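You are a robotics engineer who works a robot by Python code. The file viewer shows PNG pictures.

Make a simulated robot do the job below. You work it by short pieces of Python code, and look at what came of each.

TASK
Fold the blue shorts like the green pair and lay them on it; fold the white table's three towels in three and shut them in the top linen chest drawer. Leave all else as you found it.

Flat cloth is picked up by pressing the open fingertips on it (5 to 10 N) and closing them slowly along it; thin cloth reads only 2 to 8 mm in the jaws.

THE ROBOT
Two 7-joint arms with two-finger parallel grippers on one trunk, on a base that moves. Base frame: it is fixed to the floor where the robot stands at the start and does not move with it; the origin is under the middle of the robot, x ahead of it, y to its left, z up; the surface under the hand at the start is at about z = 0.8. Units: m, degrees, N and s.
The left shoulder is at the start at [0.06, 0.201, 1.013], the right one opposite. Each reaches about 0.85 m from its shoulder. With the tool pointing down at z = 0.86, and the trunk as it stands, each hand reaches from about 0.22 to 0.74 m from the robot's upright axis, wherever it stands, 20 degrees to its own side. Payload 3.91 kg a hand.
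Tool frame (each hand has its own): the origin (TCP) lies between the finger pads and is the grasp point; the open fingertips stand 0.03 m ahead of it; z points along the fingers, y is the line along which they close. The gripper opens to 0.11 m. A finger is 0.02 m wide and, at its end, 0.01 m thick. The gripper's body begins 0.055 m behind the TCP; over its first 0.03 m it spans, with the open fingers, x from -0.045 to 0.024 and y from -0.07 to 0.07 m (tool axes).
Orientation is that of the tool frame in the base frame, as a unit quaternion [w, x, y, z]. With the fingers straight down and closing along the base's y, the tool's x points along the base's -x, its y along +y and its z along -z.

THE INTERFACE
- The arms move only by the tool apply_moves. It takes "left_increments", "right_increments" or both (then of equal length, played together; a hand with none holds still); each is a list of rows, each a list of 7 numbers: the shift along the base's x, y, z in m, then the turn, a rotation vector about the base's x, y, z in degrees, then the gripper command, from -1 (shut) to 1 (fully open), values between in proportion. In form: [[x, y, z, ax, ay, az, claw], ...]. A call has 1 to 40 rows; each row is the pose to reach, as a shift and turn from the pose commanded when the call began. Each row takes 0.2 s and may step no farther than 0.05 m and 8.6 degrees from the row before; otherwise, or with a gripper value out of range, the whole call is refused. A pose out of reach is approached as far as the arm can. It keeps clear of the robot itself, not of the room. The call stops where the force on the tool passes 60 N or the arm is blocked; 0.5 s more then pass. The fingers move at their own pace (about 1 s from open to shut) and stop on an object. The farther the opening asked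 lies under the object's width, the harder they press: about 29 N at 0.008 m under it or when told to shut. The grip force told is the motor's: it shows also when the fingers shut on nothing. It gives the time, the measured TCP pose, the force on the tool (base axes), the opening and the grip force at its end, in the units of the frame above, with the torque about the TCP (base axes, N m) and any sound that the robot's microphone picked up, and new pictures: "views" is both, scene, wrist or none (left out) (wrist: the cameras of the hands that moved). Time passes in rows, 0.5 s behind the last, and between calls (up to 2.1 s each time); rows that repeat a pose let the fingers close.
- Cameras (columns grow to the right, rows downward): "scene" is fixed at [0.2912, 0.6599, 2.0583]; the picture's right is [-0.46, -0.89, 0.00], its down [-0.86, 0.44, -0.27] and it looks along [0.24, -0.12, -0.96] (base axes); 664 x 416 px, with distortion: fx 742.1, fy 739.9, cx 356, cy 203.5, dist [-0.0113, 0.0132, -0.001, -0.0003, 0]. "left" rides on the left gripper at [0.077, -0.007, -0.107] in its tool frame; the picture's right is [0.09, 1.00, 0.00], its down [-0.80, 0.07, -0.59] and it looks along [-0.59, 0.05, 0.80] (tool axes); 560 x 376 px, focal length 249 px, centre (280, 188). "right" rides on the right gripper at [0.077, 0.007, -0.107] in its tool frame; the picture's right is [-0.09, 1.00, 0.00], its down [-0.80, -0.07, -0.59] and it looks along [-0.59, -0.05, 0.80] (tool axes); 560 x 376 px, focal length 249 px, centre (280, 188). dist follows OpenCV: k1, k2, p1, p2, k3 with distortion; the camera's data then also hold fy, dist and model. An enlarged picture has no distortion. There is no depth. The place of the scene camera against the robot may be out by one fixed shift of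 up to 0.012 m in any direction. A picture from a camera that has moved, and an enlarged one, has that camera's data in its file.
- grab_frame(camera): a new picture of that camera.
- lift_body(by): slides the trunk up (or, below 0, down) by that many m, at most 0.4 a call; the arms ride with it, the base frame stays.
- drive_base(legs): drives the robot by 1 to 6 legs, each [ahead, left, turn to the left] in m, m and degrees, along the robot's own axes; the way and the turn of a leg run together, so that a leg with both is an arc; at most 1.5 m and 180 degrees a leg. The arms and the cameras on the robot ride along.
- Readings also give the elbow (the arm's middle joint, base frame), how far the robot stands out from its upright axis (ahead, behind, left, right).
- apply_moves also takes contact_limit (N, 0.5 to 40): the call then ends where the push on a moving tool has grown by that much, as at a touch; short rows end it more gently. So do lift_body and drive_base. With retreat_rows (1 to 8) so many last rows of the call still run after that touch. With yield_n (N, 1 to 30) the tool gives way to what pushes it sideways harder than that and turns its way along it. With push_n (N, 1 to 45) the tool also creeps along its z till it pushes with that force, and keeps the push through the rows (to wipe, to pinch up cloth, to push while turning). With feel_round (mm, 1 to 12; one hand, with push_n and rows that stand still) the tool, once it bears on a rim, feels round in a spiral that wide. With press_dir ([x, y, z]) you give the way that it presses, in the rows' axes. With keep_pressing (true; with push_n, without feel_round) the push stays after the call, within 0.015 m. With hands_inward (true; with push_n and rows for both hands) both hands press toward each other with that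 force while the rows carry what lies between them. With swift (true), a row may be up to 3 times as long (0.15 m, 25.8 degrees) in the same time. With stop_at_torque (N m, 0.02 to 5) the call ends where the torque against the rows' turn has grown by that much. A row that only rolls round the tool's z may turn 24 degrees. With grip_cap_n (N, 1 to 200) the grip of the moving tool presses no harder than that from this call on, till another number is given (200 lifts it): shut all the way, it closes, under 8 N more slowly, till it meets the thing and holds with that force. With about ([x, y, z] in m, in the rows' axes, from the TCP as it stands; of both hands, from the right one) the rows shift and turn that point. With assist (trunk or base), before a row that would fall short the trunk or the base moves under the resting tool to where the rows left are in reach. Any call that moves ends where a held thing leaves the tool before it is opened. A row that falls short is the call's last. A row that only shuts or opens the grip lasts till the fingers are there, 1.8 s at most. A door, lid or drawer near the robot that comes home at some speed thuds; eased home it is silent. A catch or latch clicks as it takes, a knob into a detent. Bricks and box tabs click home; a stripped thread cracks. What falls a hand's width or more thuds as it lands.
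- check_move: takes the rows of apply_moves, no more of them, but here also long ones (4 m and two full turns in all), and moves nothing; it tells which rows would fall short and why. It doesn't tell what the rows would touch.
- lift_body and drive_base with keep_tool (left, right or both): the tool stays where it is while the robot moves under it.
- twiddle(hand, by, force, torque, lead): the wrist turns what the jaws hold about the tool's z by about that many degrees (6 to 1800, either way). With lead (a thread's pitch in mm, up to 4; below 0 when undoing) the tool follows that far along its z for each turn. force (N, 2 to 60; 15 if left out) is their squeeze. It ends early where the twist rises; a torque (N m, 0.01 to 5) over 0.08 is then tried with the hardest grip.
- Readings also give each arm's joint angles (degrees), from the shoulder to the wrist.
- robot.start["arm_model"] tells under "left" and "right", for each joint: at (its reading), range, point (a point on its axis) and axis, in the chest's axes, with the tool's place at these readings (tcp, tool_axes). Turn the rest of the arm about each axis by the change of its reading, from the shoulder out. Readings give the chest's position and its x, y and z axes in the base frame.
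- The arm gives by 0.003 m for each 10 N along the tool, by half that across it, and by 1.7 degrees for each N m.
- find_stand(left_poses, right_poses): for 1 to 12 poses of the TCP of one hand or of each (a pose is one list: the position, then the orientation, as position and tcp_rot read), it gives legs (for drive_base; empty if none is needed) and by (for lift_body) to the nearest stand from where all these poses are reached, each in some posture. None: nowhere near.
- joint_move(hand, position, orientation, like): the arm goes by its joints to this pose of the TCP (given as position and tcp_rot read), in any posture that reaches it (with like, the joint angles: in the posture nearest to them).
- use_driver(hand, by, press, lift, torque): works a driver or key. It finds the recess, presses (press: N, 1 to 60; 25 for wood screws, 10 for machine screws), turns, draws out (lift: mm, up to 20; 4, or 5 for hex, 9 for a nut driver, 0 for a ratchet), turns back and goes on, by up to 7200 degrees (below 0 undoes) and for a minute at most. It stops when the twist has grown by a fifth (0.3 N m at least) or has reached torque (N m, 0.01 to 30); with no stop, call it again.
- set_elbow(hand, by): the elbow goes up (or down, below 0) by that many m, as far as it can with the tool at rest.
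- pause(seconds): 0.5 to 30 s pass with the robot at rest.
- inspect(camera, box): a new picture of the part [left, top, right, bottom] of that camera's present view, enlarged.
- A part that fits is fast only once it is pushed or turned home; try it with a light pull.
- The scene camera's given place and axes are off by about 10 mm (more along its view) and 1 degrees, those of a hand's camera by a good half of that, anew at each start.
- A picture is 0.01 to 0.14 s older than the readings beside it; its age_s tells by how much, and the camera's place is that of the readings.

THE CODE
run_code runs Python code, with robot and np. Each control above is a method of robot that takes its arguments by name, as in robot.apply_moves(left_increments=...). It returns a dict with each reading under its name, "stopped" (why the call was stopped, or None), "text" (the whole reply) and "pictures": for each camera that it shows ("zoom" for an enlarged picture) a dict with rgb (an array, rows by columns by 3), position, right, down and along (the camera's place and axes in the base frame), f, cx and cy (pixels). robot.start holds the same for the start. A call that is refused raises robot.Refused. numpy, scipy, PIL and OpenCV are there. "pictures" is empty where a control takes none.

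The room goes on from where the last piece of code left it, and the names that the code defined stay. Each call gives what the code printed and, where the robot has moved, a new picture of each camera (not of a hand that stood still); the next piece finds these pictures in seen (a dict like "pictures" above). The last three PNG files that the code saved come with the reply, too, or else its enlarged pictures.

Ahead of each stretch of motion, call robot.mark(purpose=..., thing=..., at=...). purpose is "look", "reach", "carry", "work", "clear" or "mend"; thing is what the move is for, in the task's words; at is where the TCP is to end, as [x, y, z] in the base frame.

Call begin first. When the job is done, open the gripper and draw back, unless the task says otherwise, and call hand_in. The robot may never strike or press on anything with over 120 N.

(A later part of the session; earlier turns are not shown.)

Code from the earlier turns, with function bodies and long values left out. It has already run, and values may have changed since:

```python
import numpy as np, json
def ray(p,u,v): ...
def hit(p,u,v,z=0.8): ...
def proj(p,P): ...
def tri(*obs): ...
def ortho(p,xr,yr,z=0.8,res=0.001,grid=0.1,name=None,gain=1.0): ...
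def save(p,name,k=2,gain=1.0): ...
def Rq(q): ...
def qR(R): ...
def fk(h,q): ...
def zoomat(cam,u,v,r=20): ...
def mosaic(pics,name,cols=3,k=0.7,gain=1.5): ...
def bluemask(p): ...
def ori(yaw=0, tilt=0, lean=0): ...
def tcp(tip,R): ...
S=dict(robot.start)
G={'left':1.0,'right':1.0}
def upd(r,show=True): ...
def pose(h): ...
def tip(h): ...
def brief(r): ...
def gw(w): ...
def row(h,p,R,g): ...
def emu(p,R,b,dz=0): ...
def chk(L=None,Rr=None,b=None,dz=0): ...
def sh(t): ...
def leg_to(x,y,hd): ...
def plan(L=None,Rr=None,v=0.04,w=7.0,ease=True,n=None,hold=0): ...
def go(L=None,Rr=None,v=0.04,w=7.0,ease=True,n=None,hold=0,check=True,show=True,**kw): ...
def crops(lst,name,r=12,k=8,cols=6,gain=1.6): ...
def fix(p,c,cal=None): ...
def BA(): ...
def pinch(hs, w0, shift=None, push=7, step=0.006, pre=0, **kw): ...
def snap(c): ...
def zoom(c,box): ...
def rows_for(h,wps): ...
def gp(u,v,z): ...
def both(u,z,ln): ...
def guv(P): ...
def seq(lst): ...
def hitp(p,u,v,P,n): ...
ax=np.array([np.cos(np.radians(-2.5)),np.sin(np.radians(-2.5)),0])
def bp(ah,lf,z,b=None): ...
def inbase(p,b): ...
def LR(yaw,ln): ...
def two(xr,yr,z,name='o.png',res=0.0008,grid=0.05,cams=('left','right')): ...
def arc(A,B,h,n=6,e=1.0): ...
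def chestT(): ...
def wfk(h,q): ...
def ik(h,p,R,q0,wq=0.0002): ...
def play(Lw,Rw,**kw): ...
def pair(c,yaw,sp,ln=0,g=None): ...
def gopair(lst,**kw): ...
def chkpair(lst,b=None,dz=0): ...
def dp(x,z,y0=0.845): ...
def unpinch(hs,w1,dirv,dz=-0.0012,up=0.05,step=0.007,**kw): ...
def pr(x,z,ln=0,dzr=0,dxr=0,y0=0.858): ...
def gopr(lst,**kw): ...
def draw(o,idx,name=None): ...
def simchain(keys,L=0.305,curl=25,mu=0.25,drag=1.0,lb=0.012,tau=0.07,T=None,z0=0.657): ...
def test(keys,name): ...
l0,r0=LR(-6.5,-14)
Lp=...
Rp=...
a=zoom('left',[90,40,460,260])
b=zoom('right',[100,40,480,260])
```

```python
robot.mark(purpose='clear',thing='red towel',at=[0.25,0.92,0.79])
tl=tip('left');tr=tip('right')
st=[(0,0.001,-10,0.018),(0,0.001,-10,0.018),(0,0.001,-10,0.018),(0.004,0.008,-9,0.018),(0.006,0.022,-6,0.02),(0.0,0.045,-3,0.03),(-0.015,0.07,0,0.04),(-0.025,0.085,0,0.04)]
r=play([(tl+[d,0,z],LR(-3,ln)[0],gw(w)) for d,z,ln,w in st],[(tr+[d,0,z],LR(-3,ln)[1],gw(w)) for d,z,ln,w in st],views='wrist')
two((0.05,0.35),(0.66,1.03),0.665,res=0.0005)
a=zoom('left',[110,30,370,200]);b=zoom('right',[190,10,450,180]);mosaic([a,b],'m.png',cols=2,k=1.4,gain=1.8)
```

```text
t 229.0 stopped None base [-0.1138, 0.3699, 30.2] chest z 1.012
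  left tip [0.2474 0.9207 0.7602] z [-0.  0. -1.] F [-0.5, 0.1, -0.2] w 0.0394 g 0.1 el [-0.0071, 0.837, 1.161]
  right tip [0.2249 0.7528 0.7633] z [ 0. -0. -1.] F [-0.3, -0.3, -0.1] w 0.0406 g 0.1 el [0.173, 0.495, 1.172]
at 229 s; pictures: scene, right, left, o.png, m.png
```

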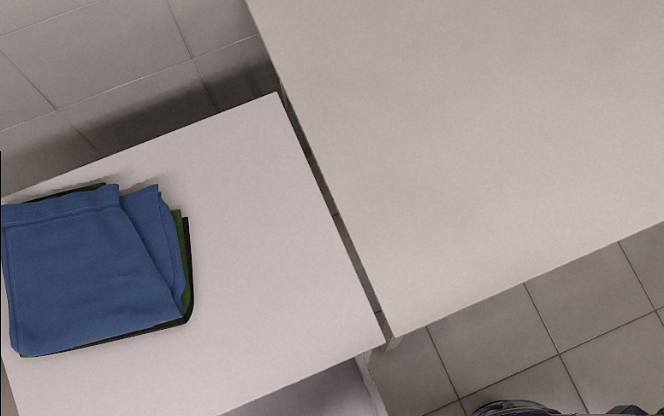

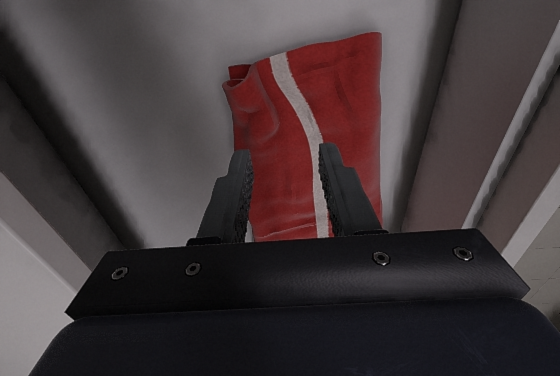

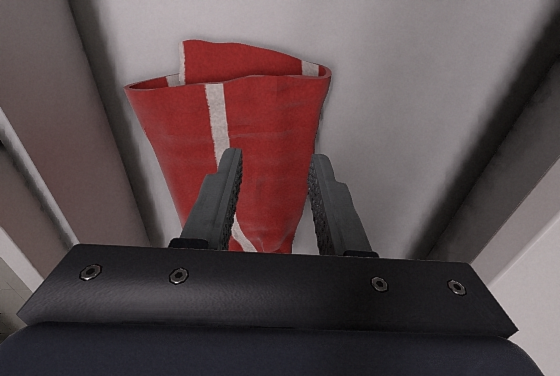

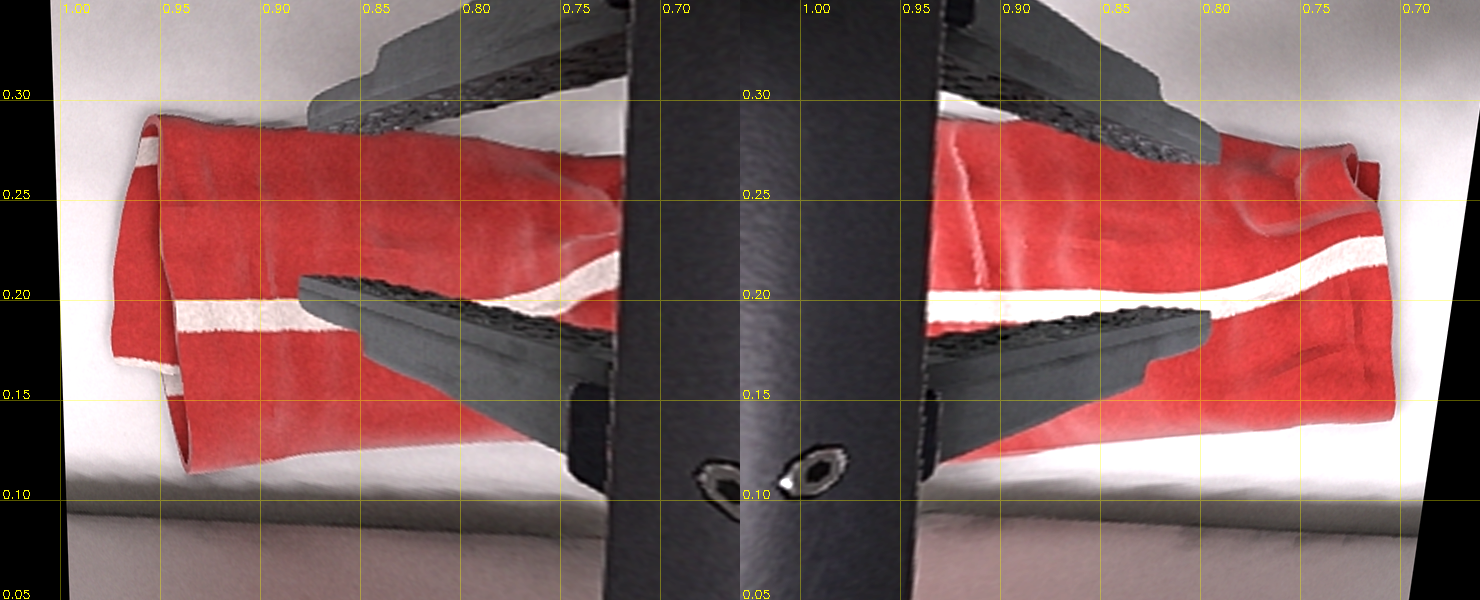

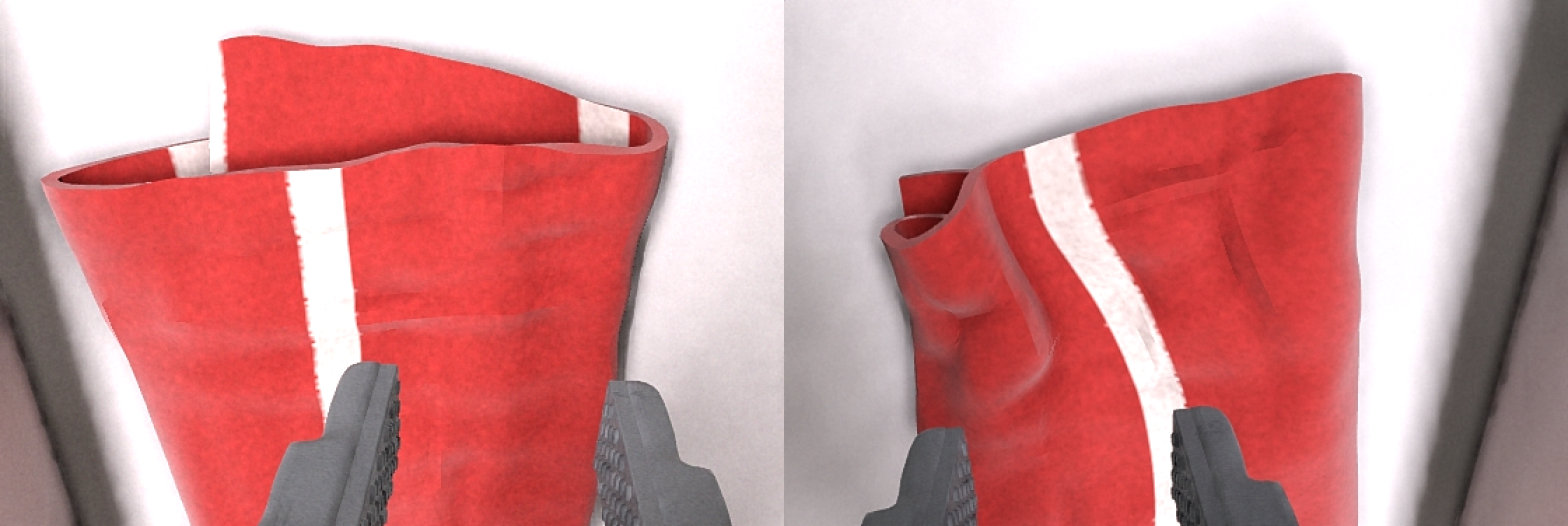

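```python
l0=LR(-2,0)[0];r0=LR(-3,-4)[1]
robot.mark(purpose='mend',thing='red towel',at=[0.27,0.915,0.70])
r=go([((0.266,0.916,0.715),l0,gw(0.028)),((0.269,0.915,0.68),l0,gw(0.028))],[((0.262,0.755,0.715),r0,gw(0.034)),((0.269,0.756,0.682),r0,gw(0.034))],v=0.025,views='wrist')
two((0.15,0.35),(0.68,1.0),0.668,res=0.0004,grid=0.02)
```

```text
t 230.7 stopped None base [-0.1139, 0.3699, 30.2] chest z 1.0121
  left tip [0.2688 0.9153 0.68  ] z [-0.  0. -1.] F [-0.2, -0.2, 0.3] w 0.0281 g 0.1 el [0.028, 0.84, 1.103]
  right tip [0.2691 0.7559 0.6817] z [-0.07  0.   -1.  ] F [-0.1, -0.4, -0.3] w 0.0343 g 0.1 el [0.211, 0.508, 1.096]
at 231 s; pictures: scene, right, left, o.png
```

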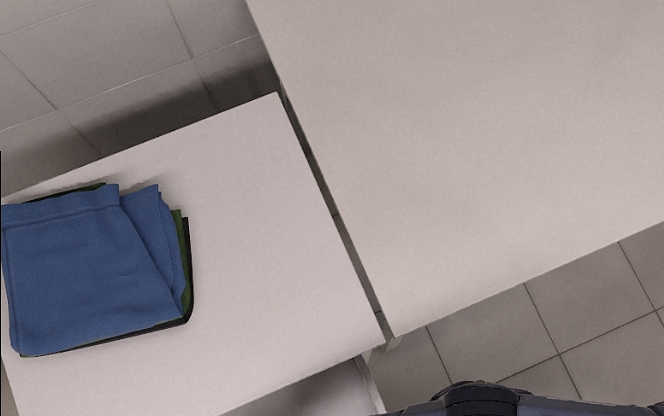

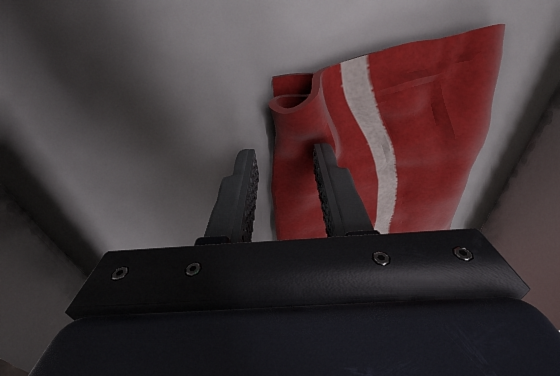

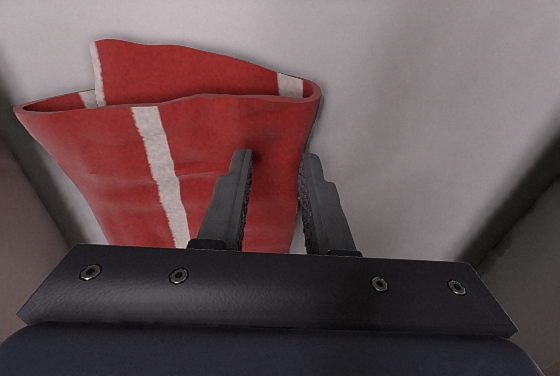

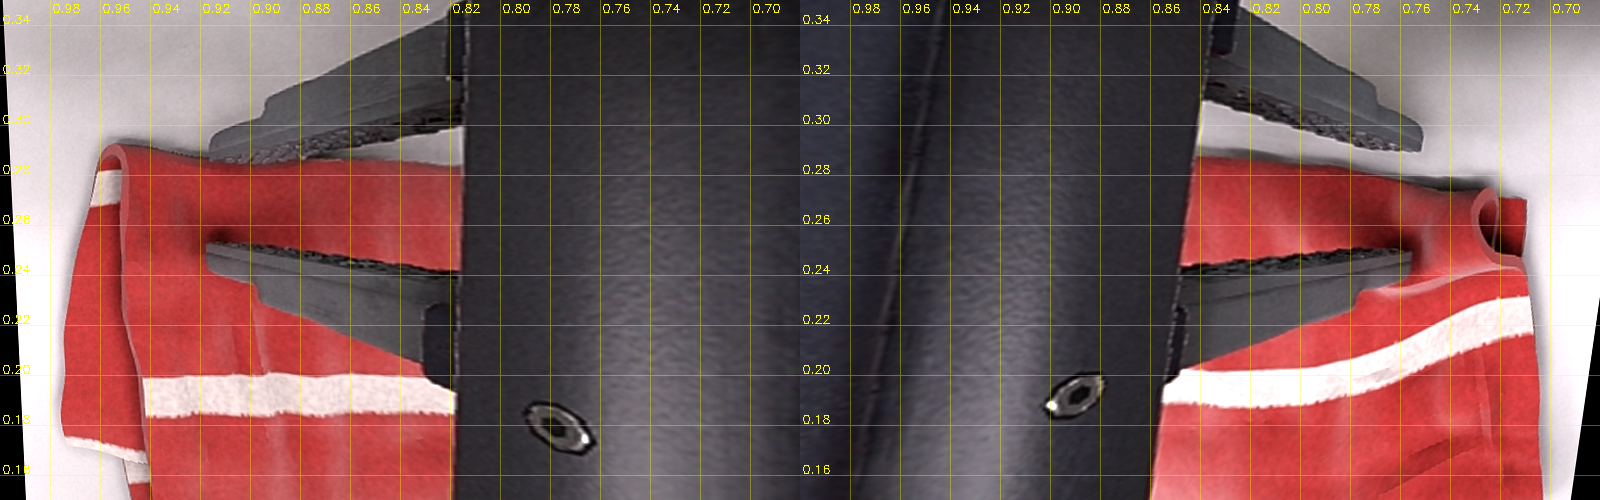

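```python
print(S.keys())
print(tip('left'),tip('right'))
```

```text
dict_keys(['stopped', 'text', 'clock', 'left_position', 'left_tcp_rot', 'left_wrist_force', 'left_moment', 'left_width', 'left_gripper_force', 'left_joint angles', 'left_elbow', 'right_position', 'right_tcp_rot', 'right_wrist_force', 'right_moment', 'right_width', 'right_gripper_force', 'right_joint angles', 'right_elbow', 'trunk travel left (down, up)', 'robot x, y, heading', 'stands out', 'chest position', 'chest axes', 'pictures', 'arm_model', "left joints allow a turn about the tool's z of", "right joints allow a turn about the tool's z of", 'left_mean force', 'right_mean force', 'stopped in row 8 (right hand)', 'stopped in row 6 (left hand)'])
[0.26881517 0.91530168 0.68000012] [0.26910662 0.75590696 0.6816663 ]
at 231 s; pictures: none, as the robot has not moved
```

```python
two((0.05,0.40),(0.62,1.06),0.665,res=0.0007)
a=snap('left');b=snap('right');mosaic([a,b],'m.png',cols=2,k=1.3,gain=1.5)
```

```text
at 231 s; pictures: o.png, m.png
```

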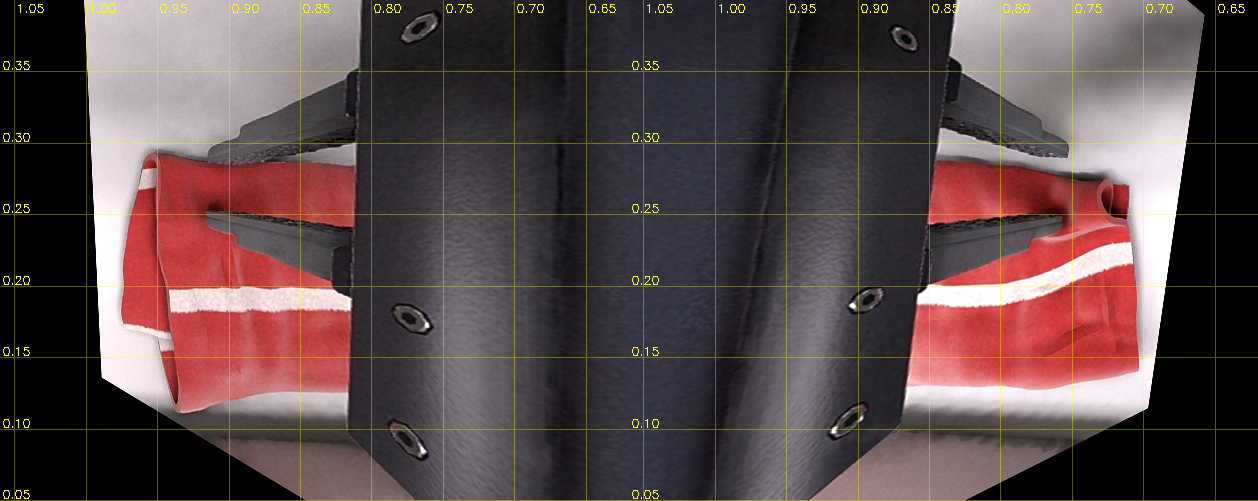

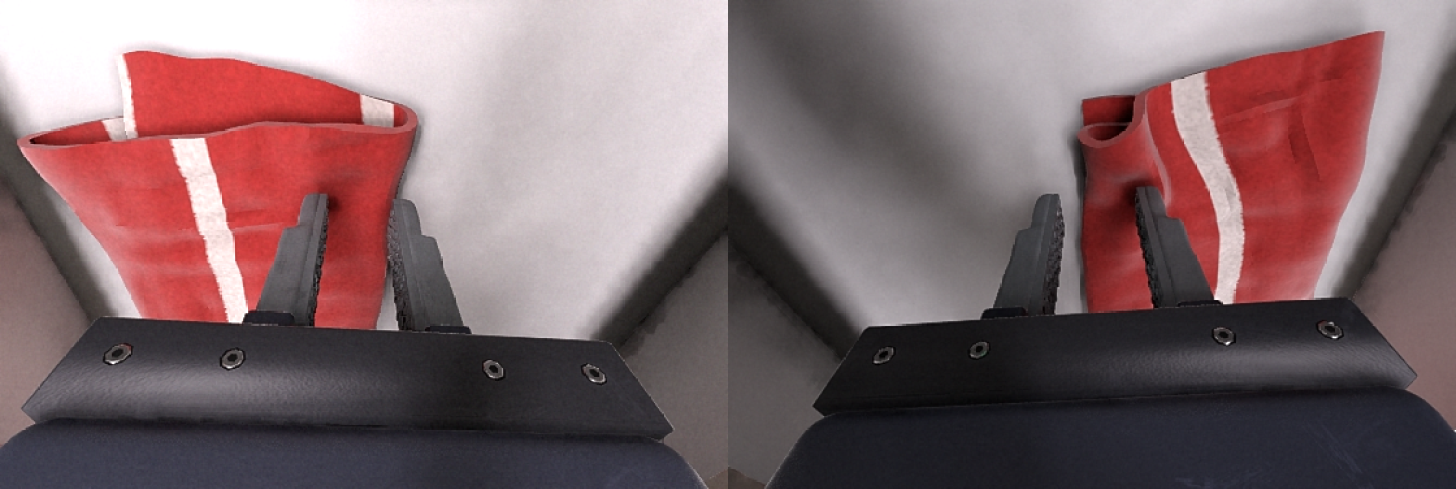

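```python
robot.mark(purpose='mend',thing='red towel',at=[0.265,0.915,0.695])
l=pose('left')[1];r_=pose('right')[1]
go([((0.2648,0.9153,0.672),l,None)],[((0.2691,0.7559,0.6735),r_,None)],show=False)
# pinch with own start widths
def pinch2(w0,shift,push=6,step=0.005,pre=4,**kw):
    n=max(int(np.ceil((w-0.011)/step)) for w in w0.values())
    out={}
    for h,w_ in w0.items():
        ws=[w_]*pre+list(np.linspace(w_,0.011,n+1)[1:])+[0,0,0,0]
        sv=np.array(shift.get(h,[0,0,0]),float);rows=[];prev=w_
        for w in ws:
            f=np.clip((w_-max(prev,0.005))/(w_-0.005),0,1);prev=w
            rows.append([*map(float,sv*f),0,0,0,gw(w)])
        out[h+'_increments']=rows;G[h]=-1
    return upd(robot.apply_moves(**out,push_n=push,press_dir=[0,0,-1],**kw))
pinch2({'left':0.028,'right':0.034},{'right':[-0.011,0,0]})
print(tip('left'),tip('right'))
a=snap('left');b=snap('right');mosaic([a,b],'m.png',cols=2,k=1.3,gain=1.5)
```

```text
t 234.8 stopped None base [-0.1138, 0.3699, 30.2] chest z 1.0121
  left tip [0.2663 0.915  0.6651] z [ 0.01 -0.   -1.  ] F [0.4, -0.9, 7.9] w 0.007 g 25.3 el [0.029, 0.843, 1.095]
  right tip [0.2595 0.7566 0.664 ] z [-0.07  0.   -1.  ] F [2.0, 0.3, 6.4] w 0.0074 g 16.0 el [0.208, 0.512, 1.086]
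[0.26626968 0.91499712 0.66510048] [0.25950893 0.75659455 0.6639663 ]
at 235 s; pictures: scene, right, left, m.png
```

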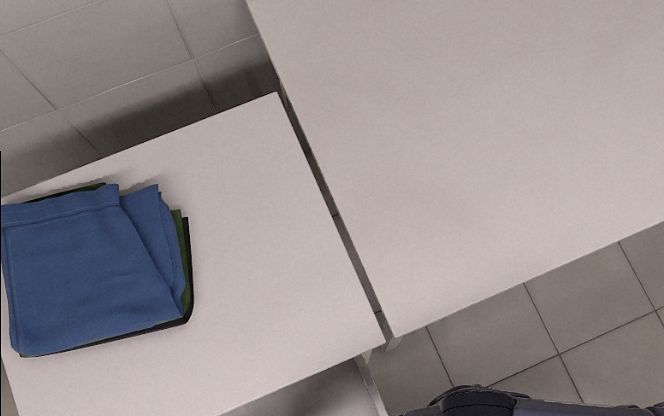

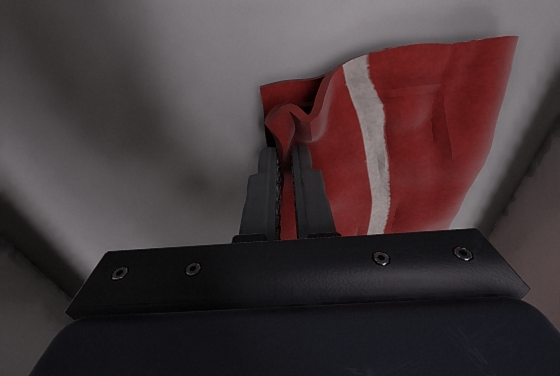

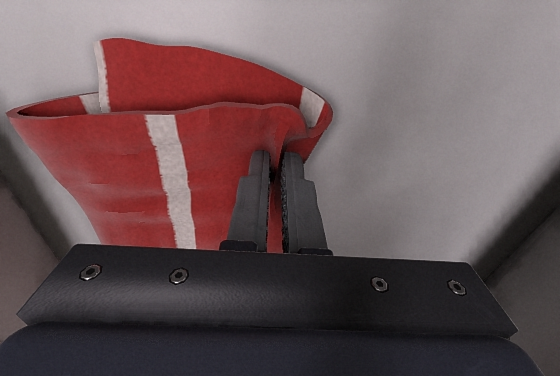

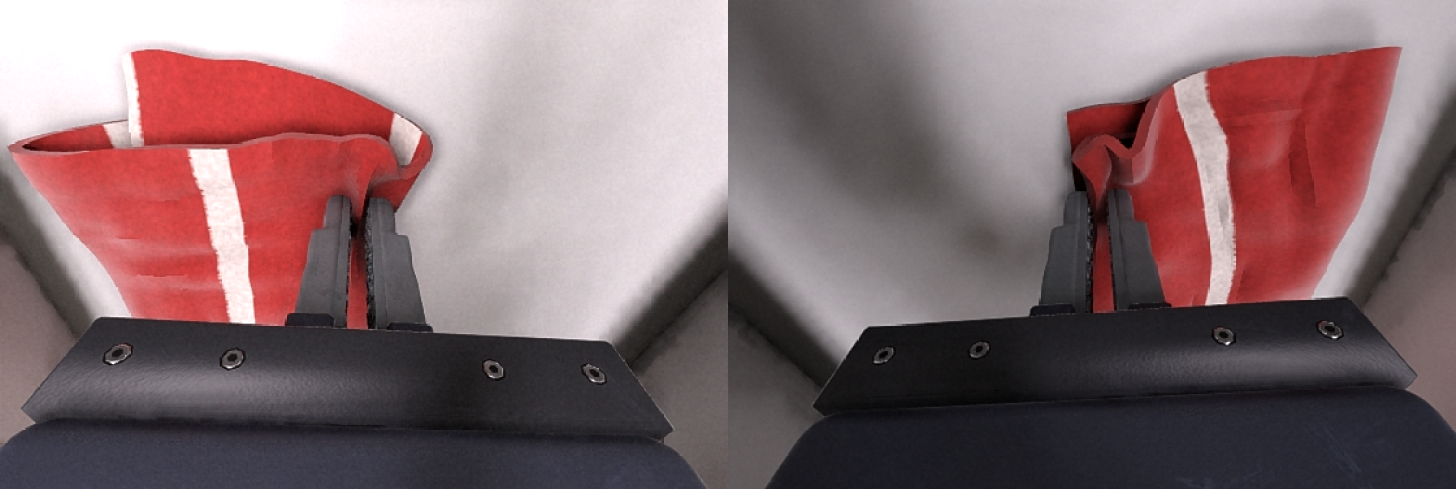

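```python
sp=0.16
robot.mark(purpose='mend',thing='red towel',at=[0.24,0.84,0.96])
gopr([(0.258,0.70,0,0,0,0.838),(0.235,0.78,0,0,0,0.842),(0.24,0.93,4,0,0,0.845)],v=0.035)
a=snap('left');b=snap('right');mosaic([a,b],'m.png',cols=2,k=1.3,gain=1.5)
```

```text
t 237.4 stopped None base [-0.1138, 0.3699, 30.2] chest z 1.012
  left tip [0.242  0.9245 0.927 ] z [ 0.06 -0.   -1.  ] F [-0.2, -1.1, -0.7] w 0.0059 g 21.5 el [-0.055, 0.808, 1.234]
  right tip [0.2354 0.7642 0.9268] z [ 0.06 -0.01 -1.  ] F [-0.1, 0.6, -0.3] w 0.0047 g 29.0 el [0.152, 0.465, 1.227]
at 238 s; pictures: scene, right, left, m.png
```

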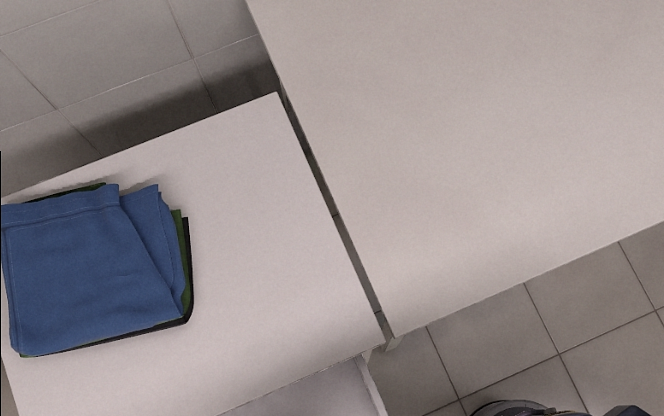

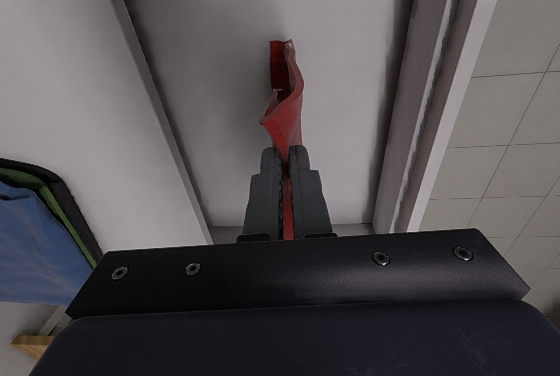

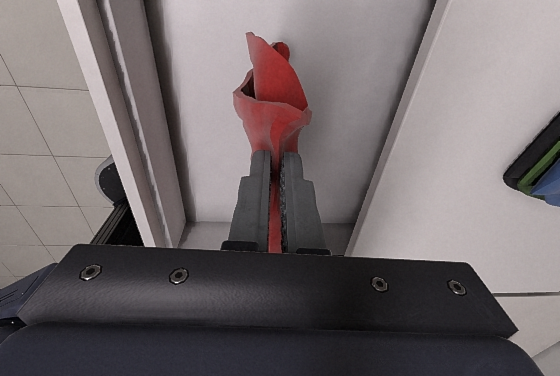

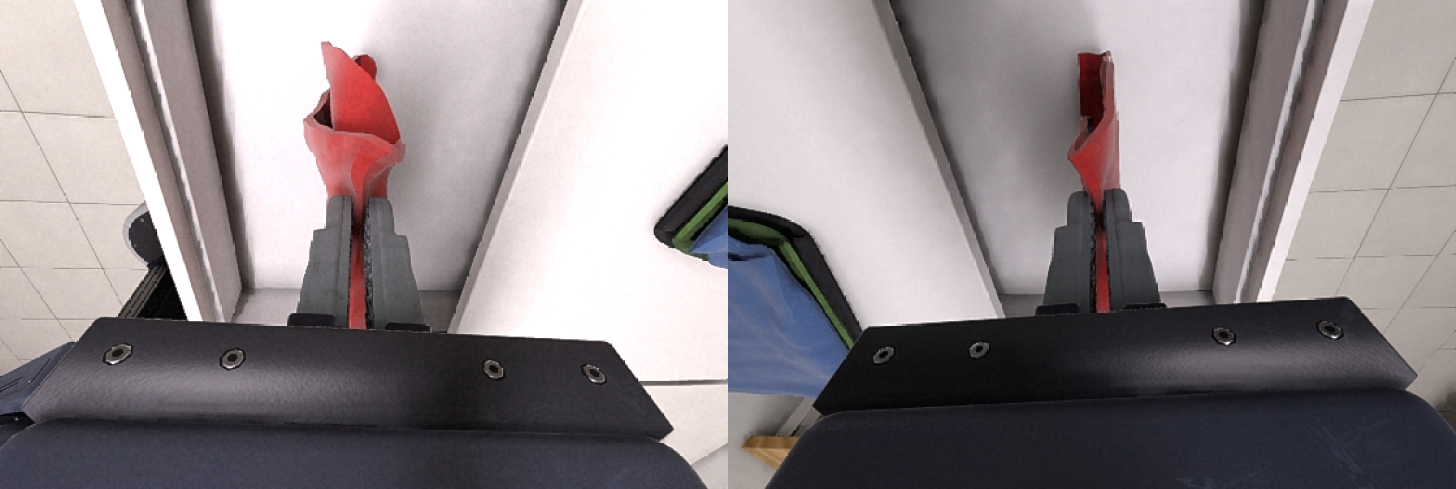

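```python
zl=zoom('left',[200,15,350,165]);zr=zoom('right',[210,15,360,165])
print(zl['rgb'].shape)
save(zl,'zl.png',k=1.5,gain=1.5);save(zr,'zr.png',k=1.5,gain=2.0)
print(zl['position'],zr['position'])
```

```text
(376, 560, 3)
[0.23312875 1.00327493 1.05820409] [0.22110767 0.68733377 1.06308526]
at 239 s; pictures: zl.png, zr.png
```

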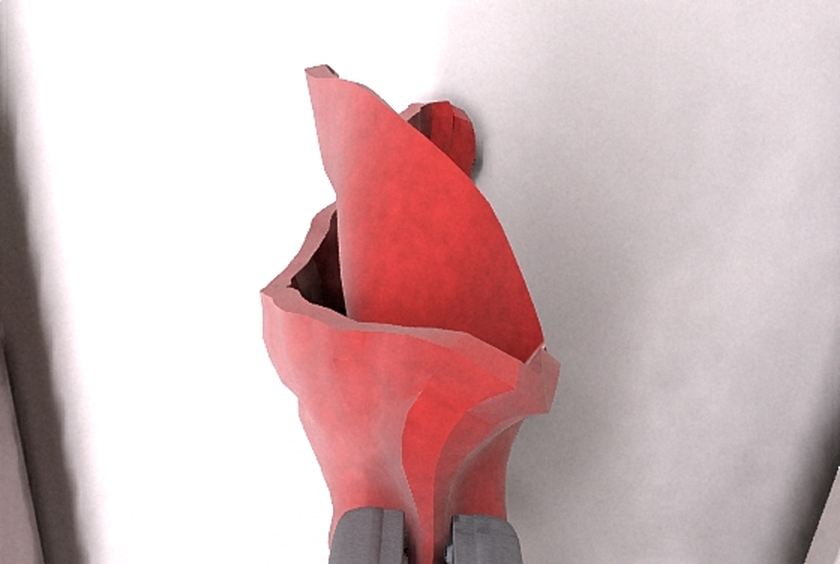

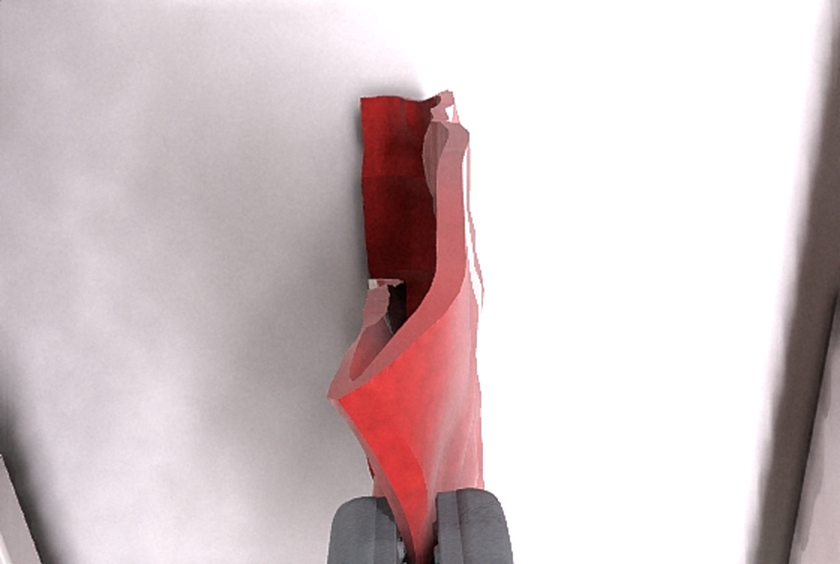

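```python
def hz(p,u,v,z,k=1.5): return np.round(hit(p,u/k,v/k,z),3)
for z in (0.76,0.78,0.80,0.82):
    print(z,'flapL',hz(zl,320,70,z),'flapR',hz(zr,385,282,z),'strandL',hz(zl,330,205,z),'strandR',hz(zr,450,125,z))
print('hemL',hz(zl,450,102,0.66),hz(zl,475,140,0.66),'hemR',hz(zr,362,98,0.657),hz(zr,440,92,0.67))
for z in (0.90,0.91,0.92): print(z,'topL',hz(zl,550,390,z),hz(zl,265,295,z),'topR',hz(zr,335,398,z))
```

```text
0.76 flapL [0.221 0.977 0.76 ] flapR [0.255 0.765 0.76 ] strandL [0.223 0.943 0.76 ] strandR [0.23  0.724 0.76 ]
0.78 flapL [0.222 0.978 0.78 ] flapR [0.253 0.76  0.78 ] strandL [0.224 0.947 0.78 ] strandR [0.23  0.722 0.78 ]
0.8 flapL [0.223 0.98  0.8  ] flapR [0.25  0.754 0.8  ] strandL [0.224 0.951 0.8  ] strandR [0.229 0.719 0.8  ]
0.82 flapL [0.224 0.982 0.82 ] flapR [0.248 0.749 0.82 ] strandL [0.225 0.955 0.82 ] strandR [0.228 0.717 0.82 ]
hemL [0.265 0.959 0.66 ] [0.275 0.947 0.66 ] hemR [0.265 0.724 0.657] [0.235 0.724 0.67 ]
0.9 topL [0.265 0.942 0.9  ] [0.217 0.958 0.9  ] topR [0.251 0.748 0.9  ]
0.91 topL [0.263 0.946 0.91 ] [0.218 0.96  0.91 ] topR [0.249 0.744 0.91 ]
0.92 topL [0.261 0.95  0.92 ] [0.219 0.963 0.92 ] topR [0.247 0.741 0.92 ]
at 239 s; pictures: none, as the robot has not moved
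```

```python
z2=zoom('left',[245,25,310,75]);z3=zoom('right',[250,25,315,75])
mosaic([z2,z3],'m.png',cols=2,k=1.3,gain=1.8)
print(S['left_joint angles'],S['right_joint angles'])
```

```text
[16.1, 40.2, 20.0, 66.9, -32.4, 73.9, -115.2] [-44.6, 63.6, -2.8, 52.4, -16.0, 77.7, -9.6]
at 239 s; pictures: m.png
```

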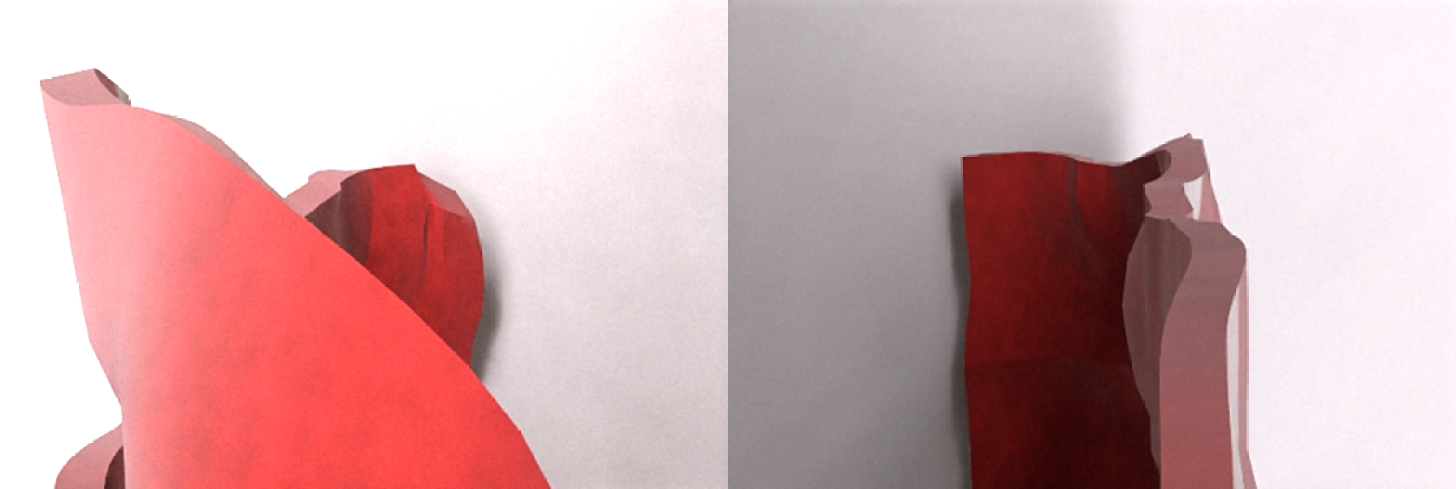

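```python
robot.mark(purpose='work',thing='red towel',at=[0.103,0.85,0.835])
y0=0.845
gopr([(0.205,0.897,3,0,0,y0),(0.16,0.855,1,0,0,y0),(0.105,0.807,-3,0,0,y0)],v=0.03)
two((0.05,0.40),(0.62,1.06),0.658,res=0.0007)
a=snap('left');b=snap('right');mosaic([a,b],'m.png',cols=2,k=1.3,gain=1.5)
```

```text
t 240.7 stopped None base [-0.1138, 0.3699, 30.2] chest z 1.012
  left tip [0.1081 0.9301 0.8067] z [-0.04  0.   -1.  ] F [-0.2, -0.7, -0.3] w 0.0059 g 22.4 el [-0.105, 0.822, 1.237]
  right tip [0.1012 0.7704 0.8067] z [-0.05 -0.   -1.  ] F [0.0, 0.2, -0.1] w 0.0047 g 29.0 el [0.117, 0.498, 1.201]
at 241 s; pictures: scene, right, left, o.png, m.png
```

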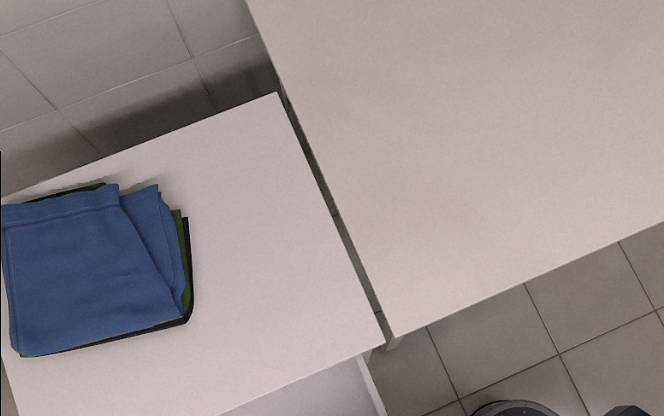

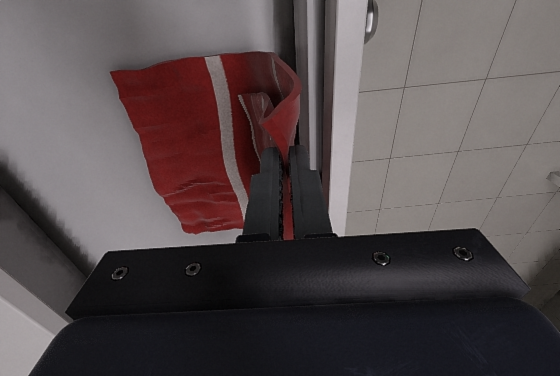

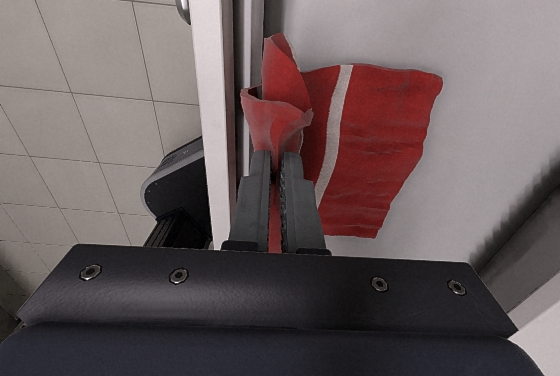

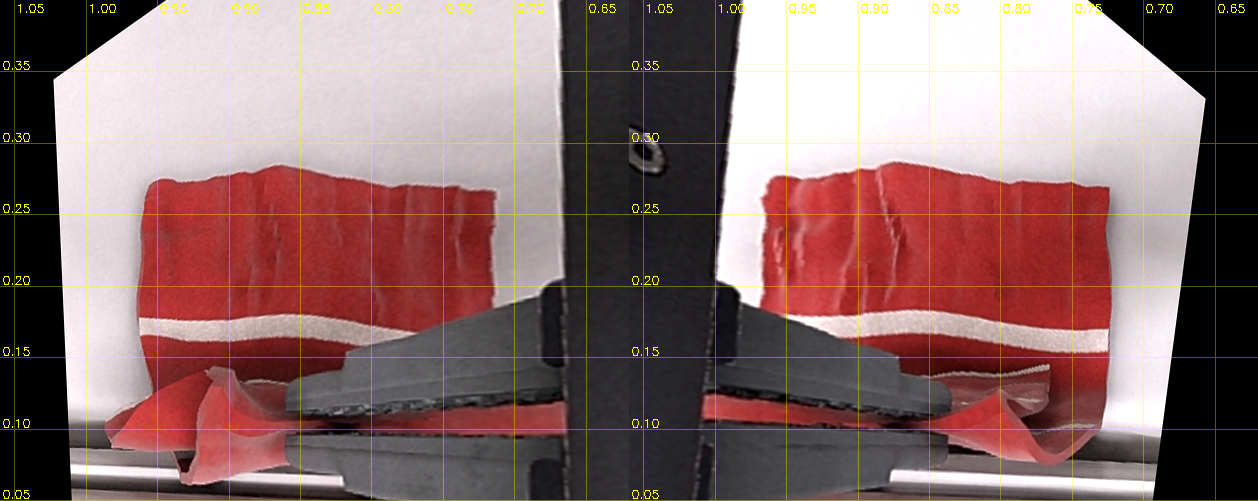

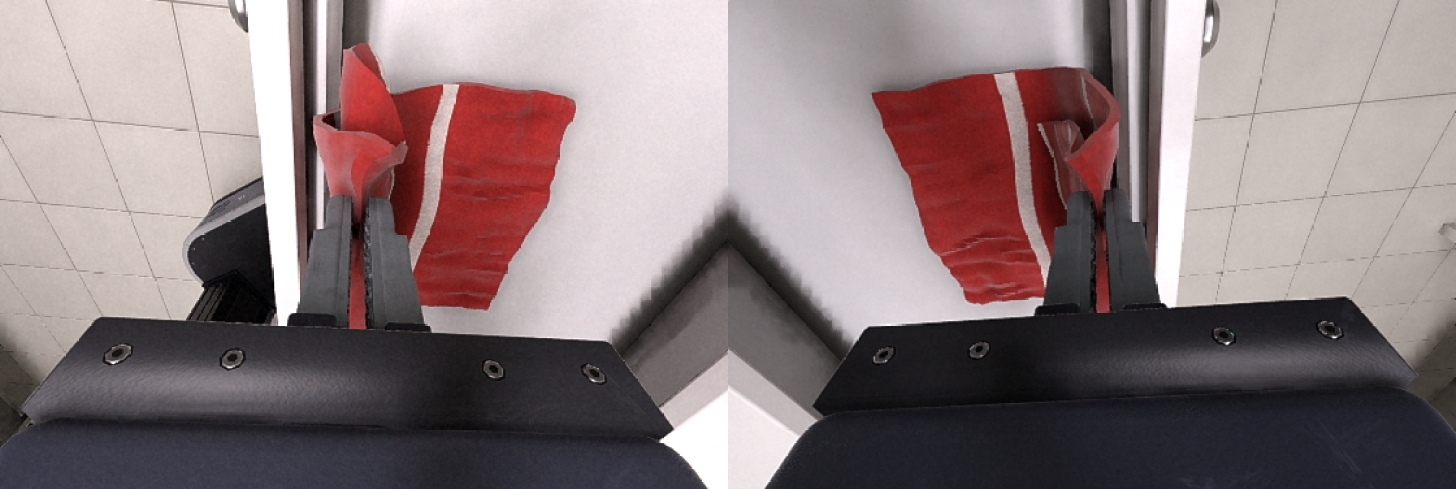

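```python
robot.mark(purpose='work',thing='red towel',at=[0.26,0.84,0.705])
y0=0.842
gopr([(0.124,0.789,-5,0,0,0.840),(0.163,0.765,-8,0,0,0.839),(0.208,0.727,-10,0,0,y0),(0.241,0.693,-10,0,0,y0),(0.256,0.676,-10,0,0,y0)],v=0.028)
two((0.05,0.40),(0.62,1.06),0.665,res=0.0007)
a=snap('left');b=snap('right');mosaic([a,b],'m.png',cols=2,k=1.3,gain=1.5)
```

```text
t 244.5 stopped None base [-0.1138, 0.3699, 30.2] chest z 1.012
  left tip [0.2603 0.9215 0.6764] z [-0.17  0.01 -0.98] F [-0.7, -1.7, -0.1] w 0.0059 g 21.4 el [0.055, 0.826, 1.081]
  right tip [0.2531 0.7606 0.6763] z [-0.17  0.01 -0.99] F [-0.1, 0.6, 0.5] w 0.0047 g 29.2 el [0.221, 0.505, 1.082]
at 245 s; pictures: scene, right, left, o.png, m.png
```

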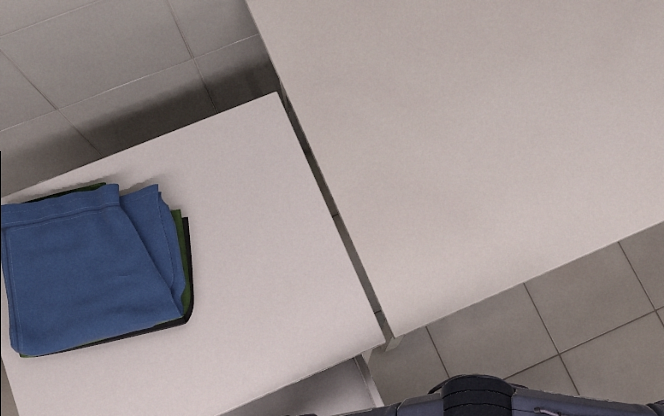

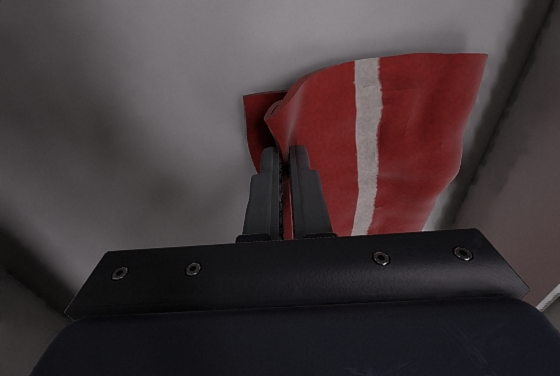

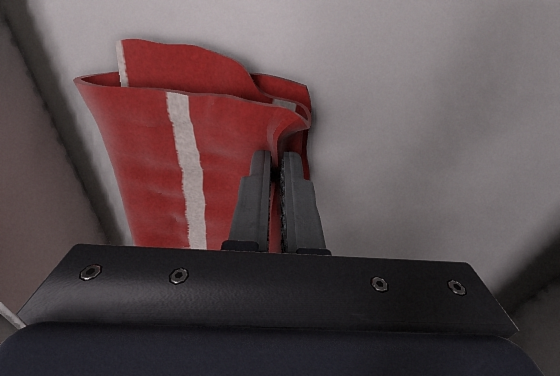

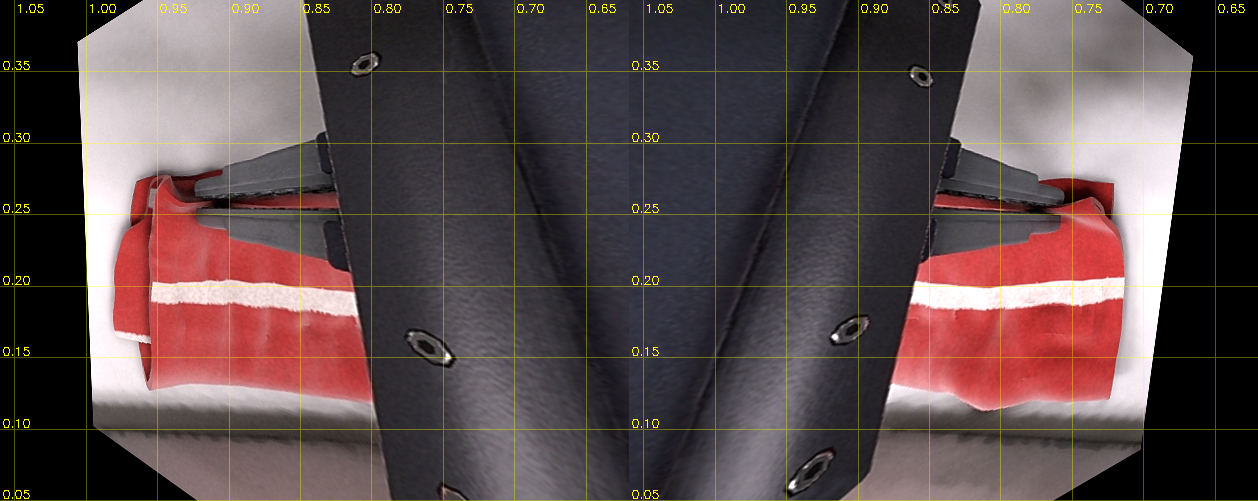

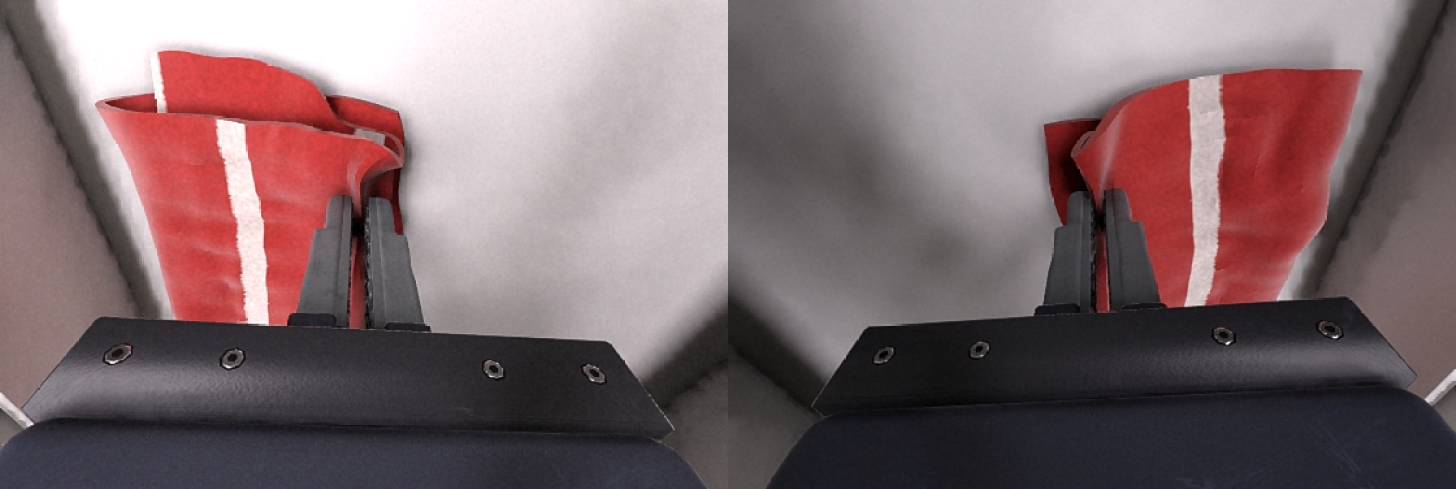

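```python
robot.mark(purpose='clear',thing='red towel',at=[0.24,0.84,0.9])
tl=tip('left');tr=tip('right');Rl=pose('left')[1];Rr_=pose('right')[1]
Lw=[(tl+[0.001,0,-0.001],Rl,gw(0.018)),(tl+[0.002,0,-0.001],Rl,gw(0.018)),(tl+[0.002,0,0.0],Rl,gw(0.018)),(tl+[0.003,0,0.008],Rl,gw(0.02)),(tl+[0.005,0,0.025],Rl,gw(0.022))]
Rw=[(tr+[0.003,0,-0.001],Rr_,gw(0.018)),(tr+[0.005,0,-0.001],Rr_,gw(0.018)),(tr+[0.006,0,0.0],Rr_,gw(0.018)),(tr+[0.007,0,0.008],Rr_,gw(0.02)),(tr+[0.009,0,0.025],Rr_,gw(0.022))]
for x,z,ln in((0.262,0.735,-9),(0.255,0.778,-7),(0.245,0.82,-4),(0.24,0.85,-2),(0.238,0.865,0)):
    l,r_=pr(x,z,ln,0,0,0.842);Lw.append((l[0],l[1],gw(0.045)));Rw.append((r_[0],r_[1],gw(0.045)))
play(Lw,Rw)
two((0.05,0.40),(0.62,1.06),0.665,res=0.0007)
a=snap('left');b=snap('right');mosaic([a,b],'m.png',cols=2,k=1.3,gain=1.5)
```

```text
t 247.0 stopped None base [-0.1138, 0.3699, 30.2] chest z 1.0132
  left tip [0.2414 0.9224 0.8646] z [-0. -0. -1.] F [-0.2, 0.1, -0.2] w 0.0449 g 0.1 el [-0.034, 0.819, 1.211]
  right tip [0.2345 0.7616 0.865 ] z [-0.  0. -1.] F [-0.1, -0.3, -0.2] w 0.0445 g 0.0 el [0.171, 0.472, 1.208]
at 247 s; pictures: scene, right, left, o.png, m.png
```

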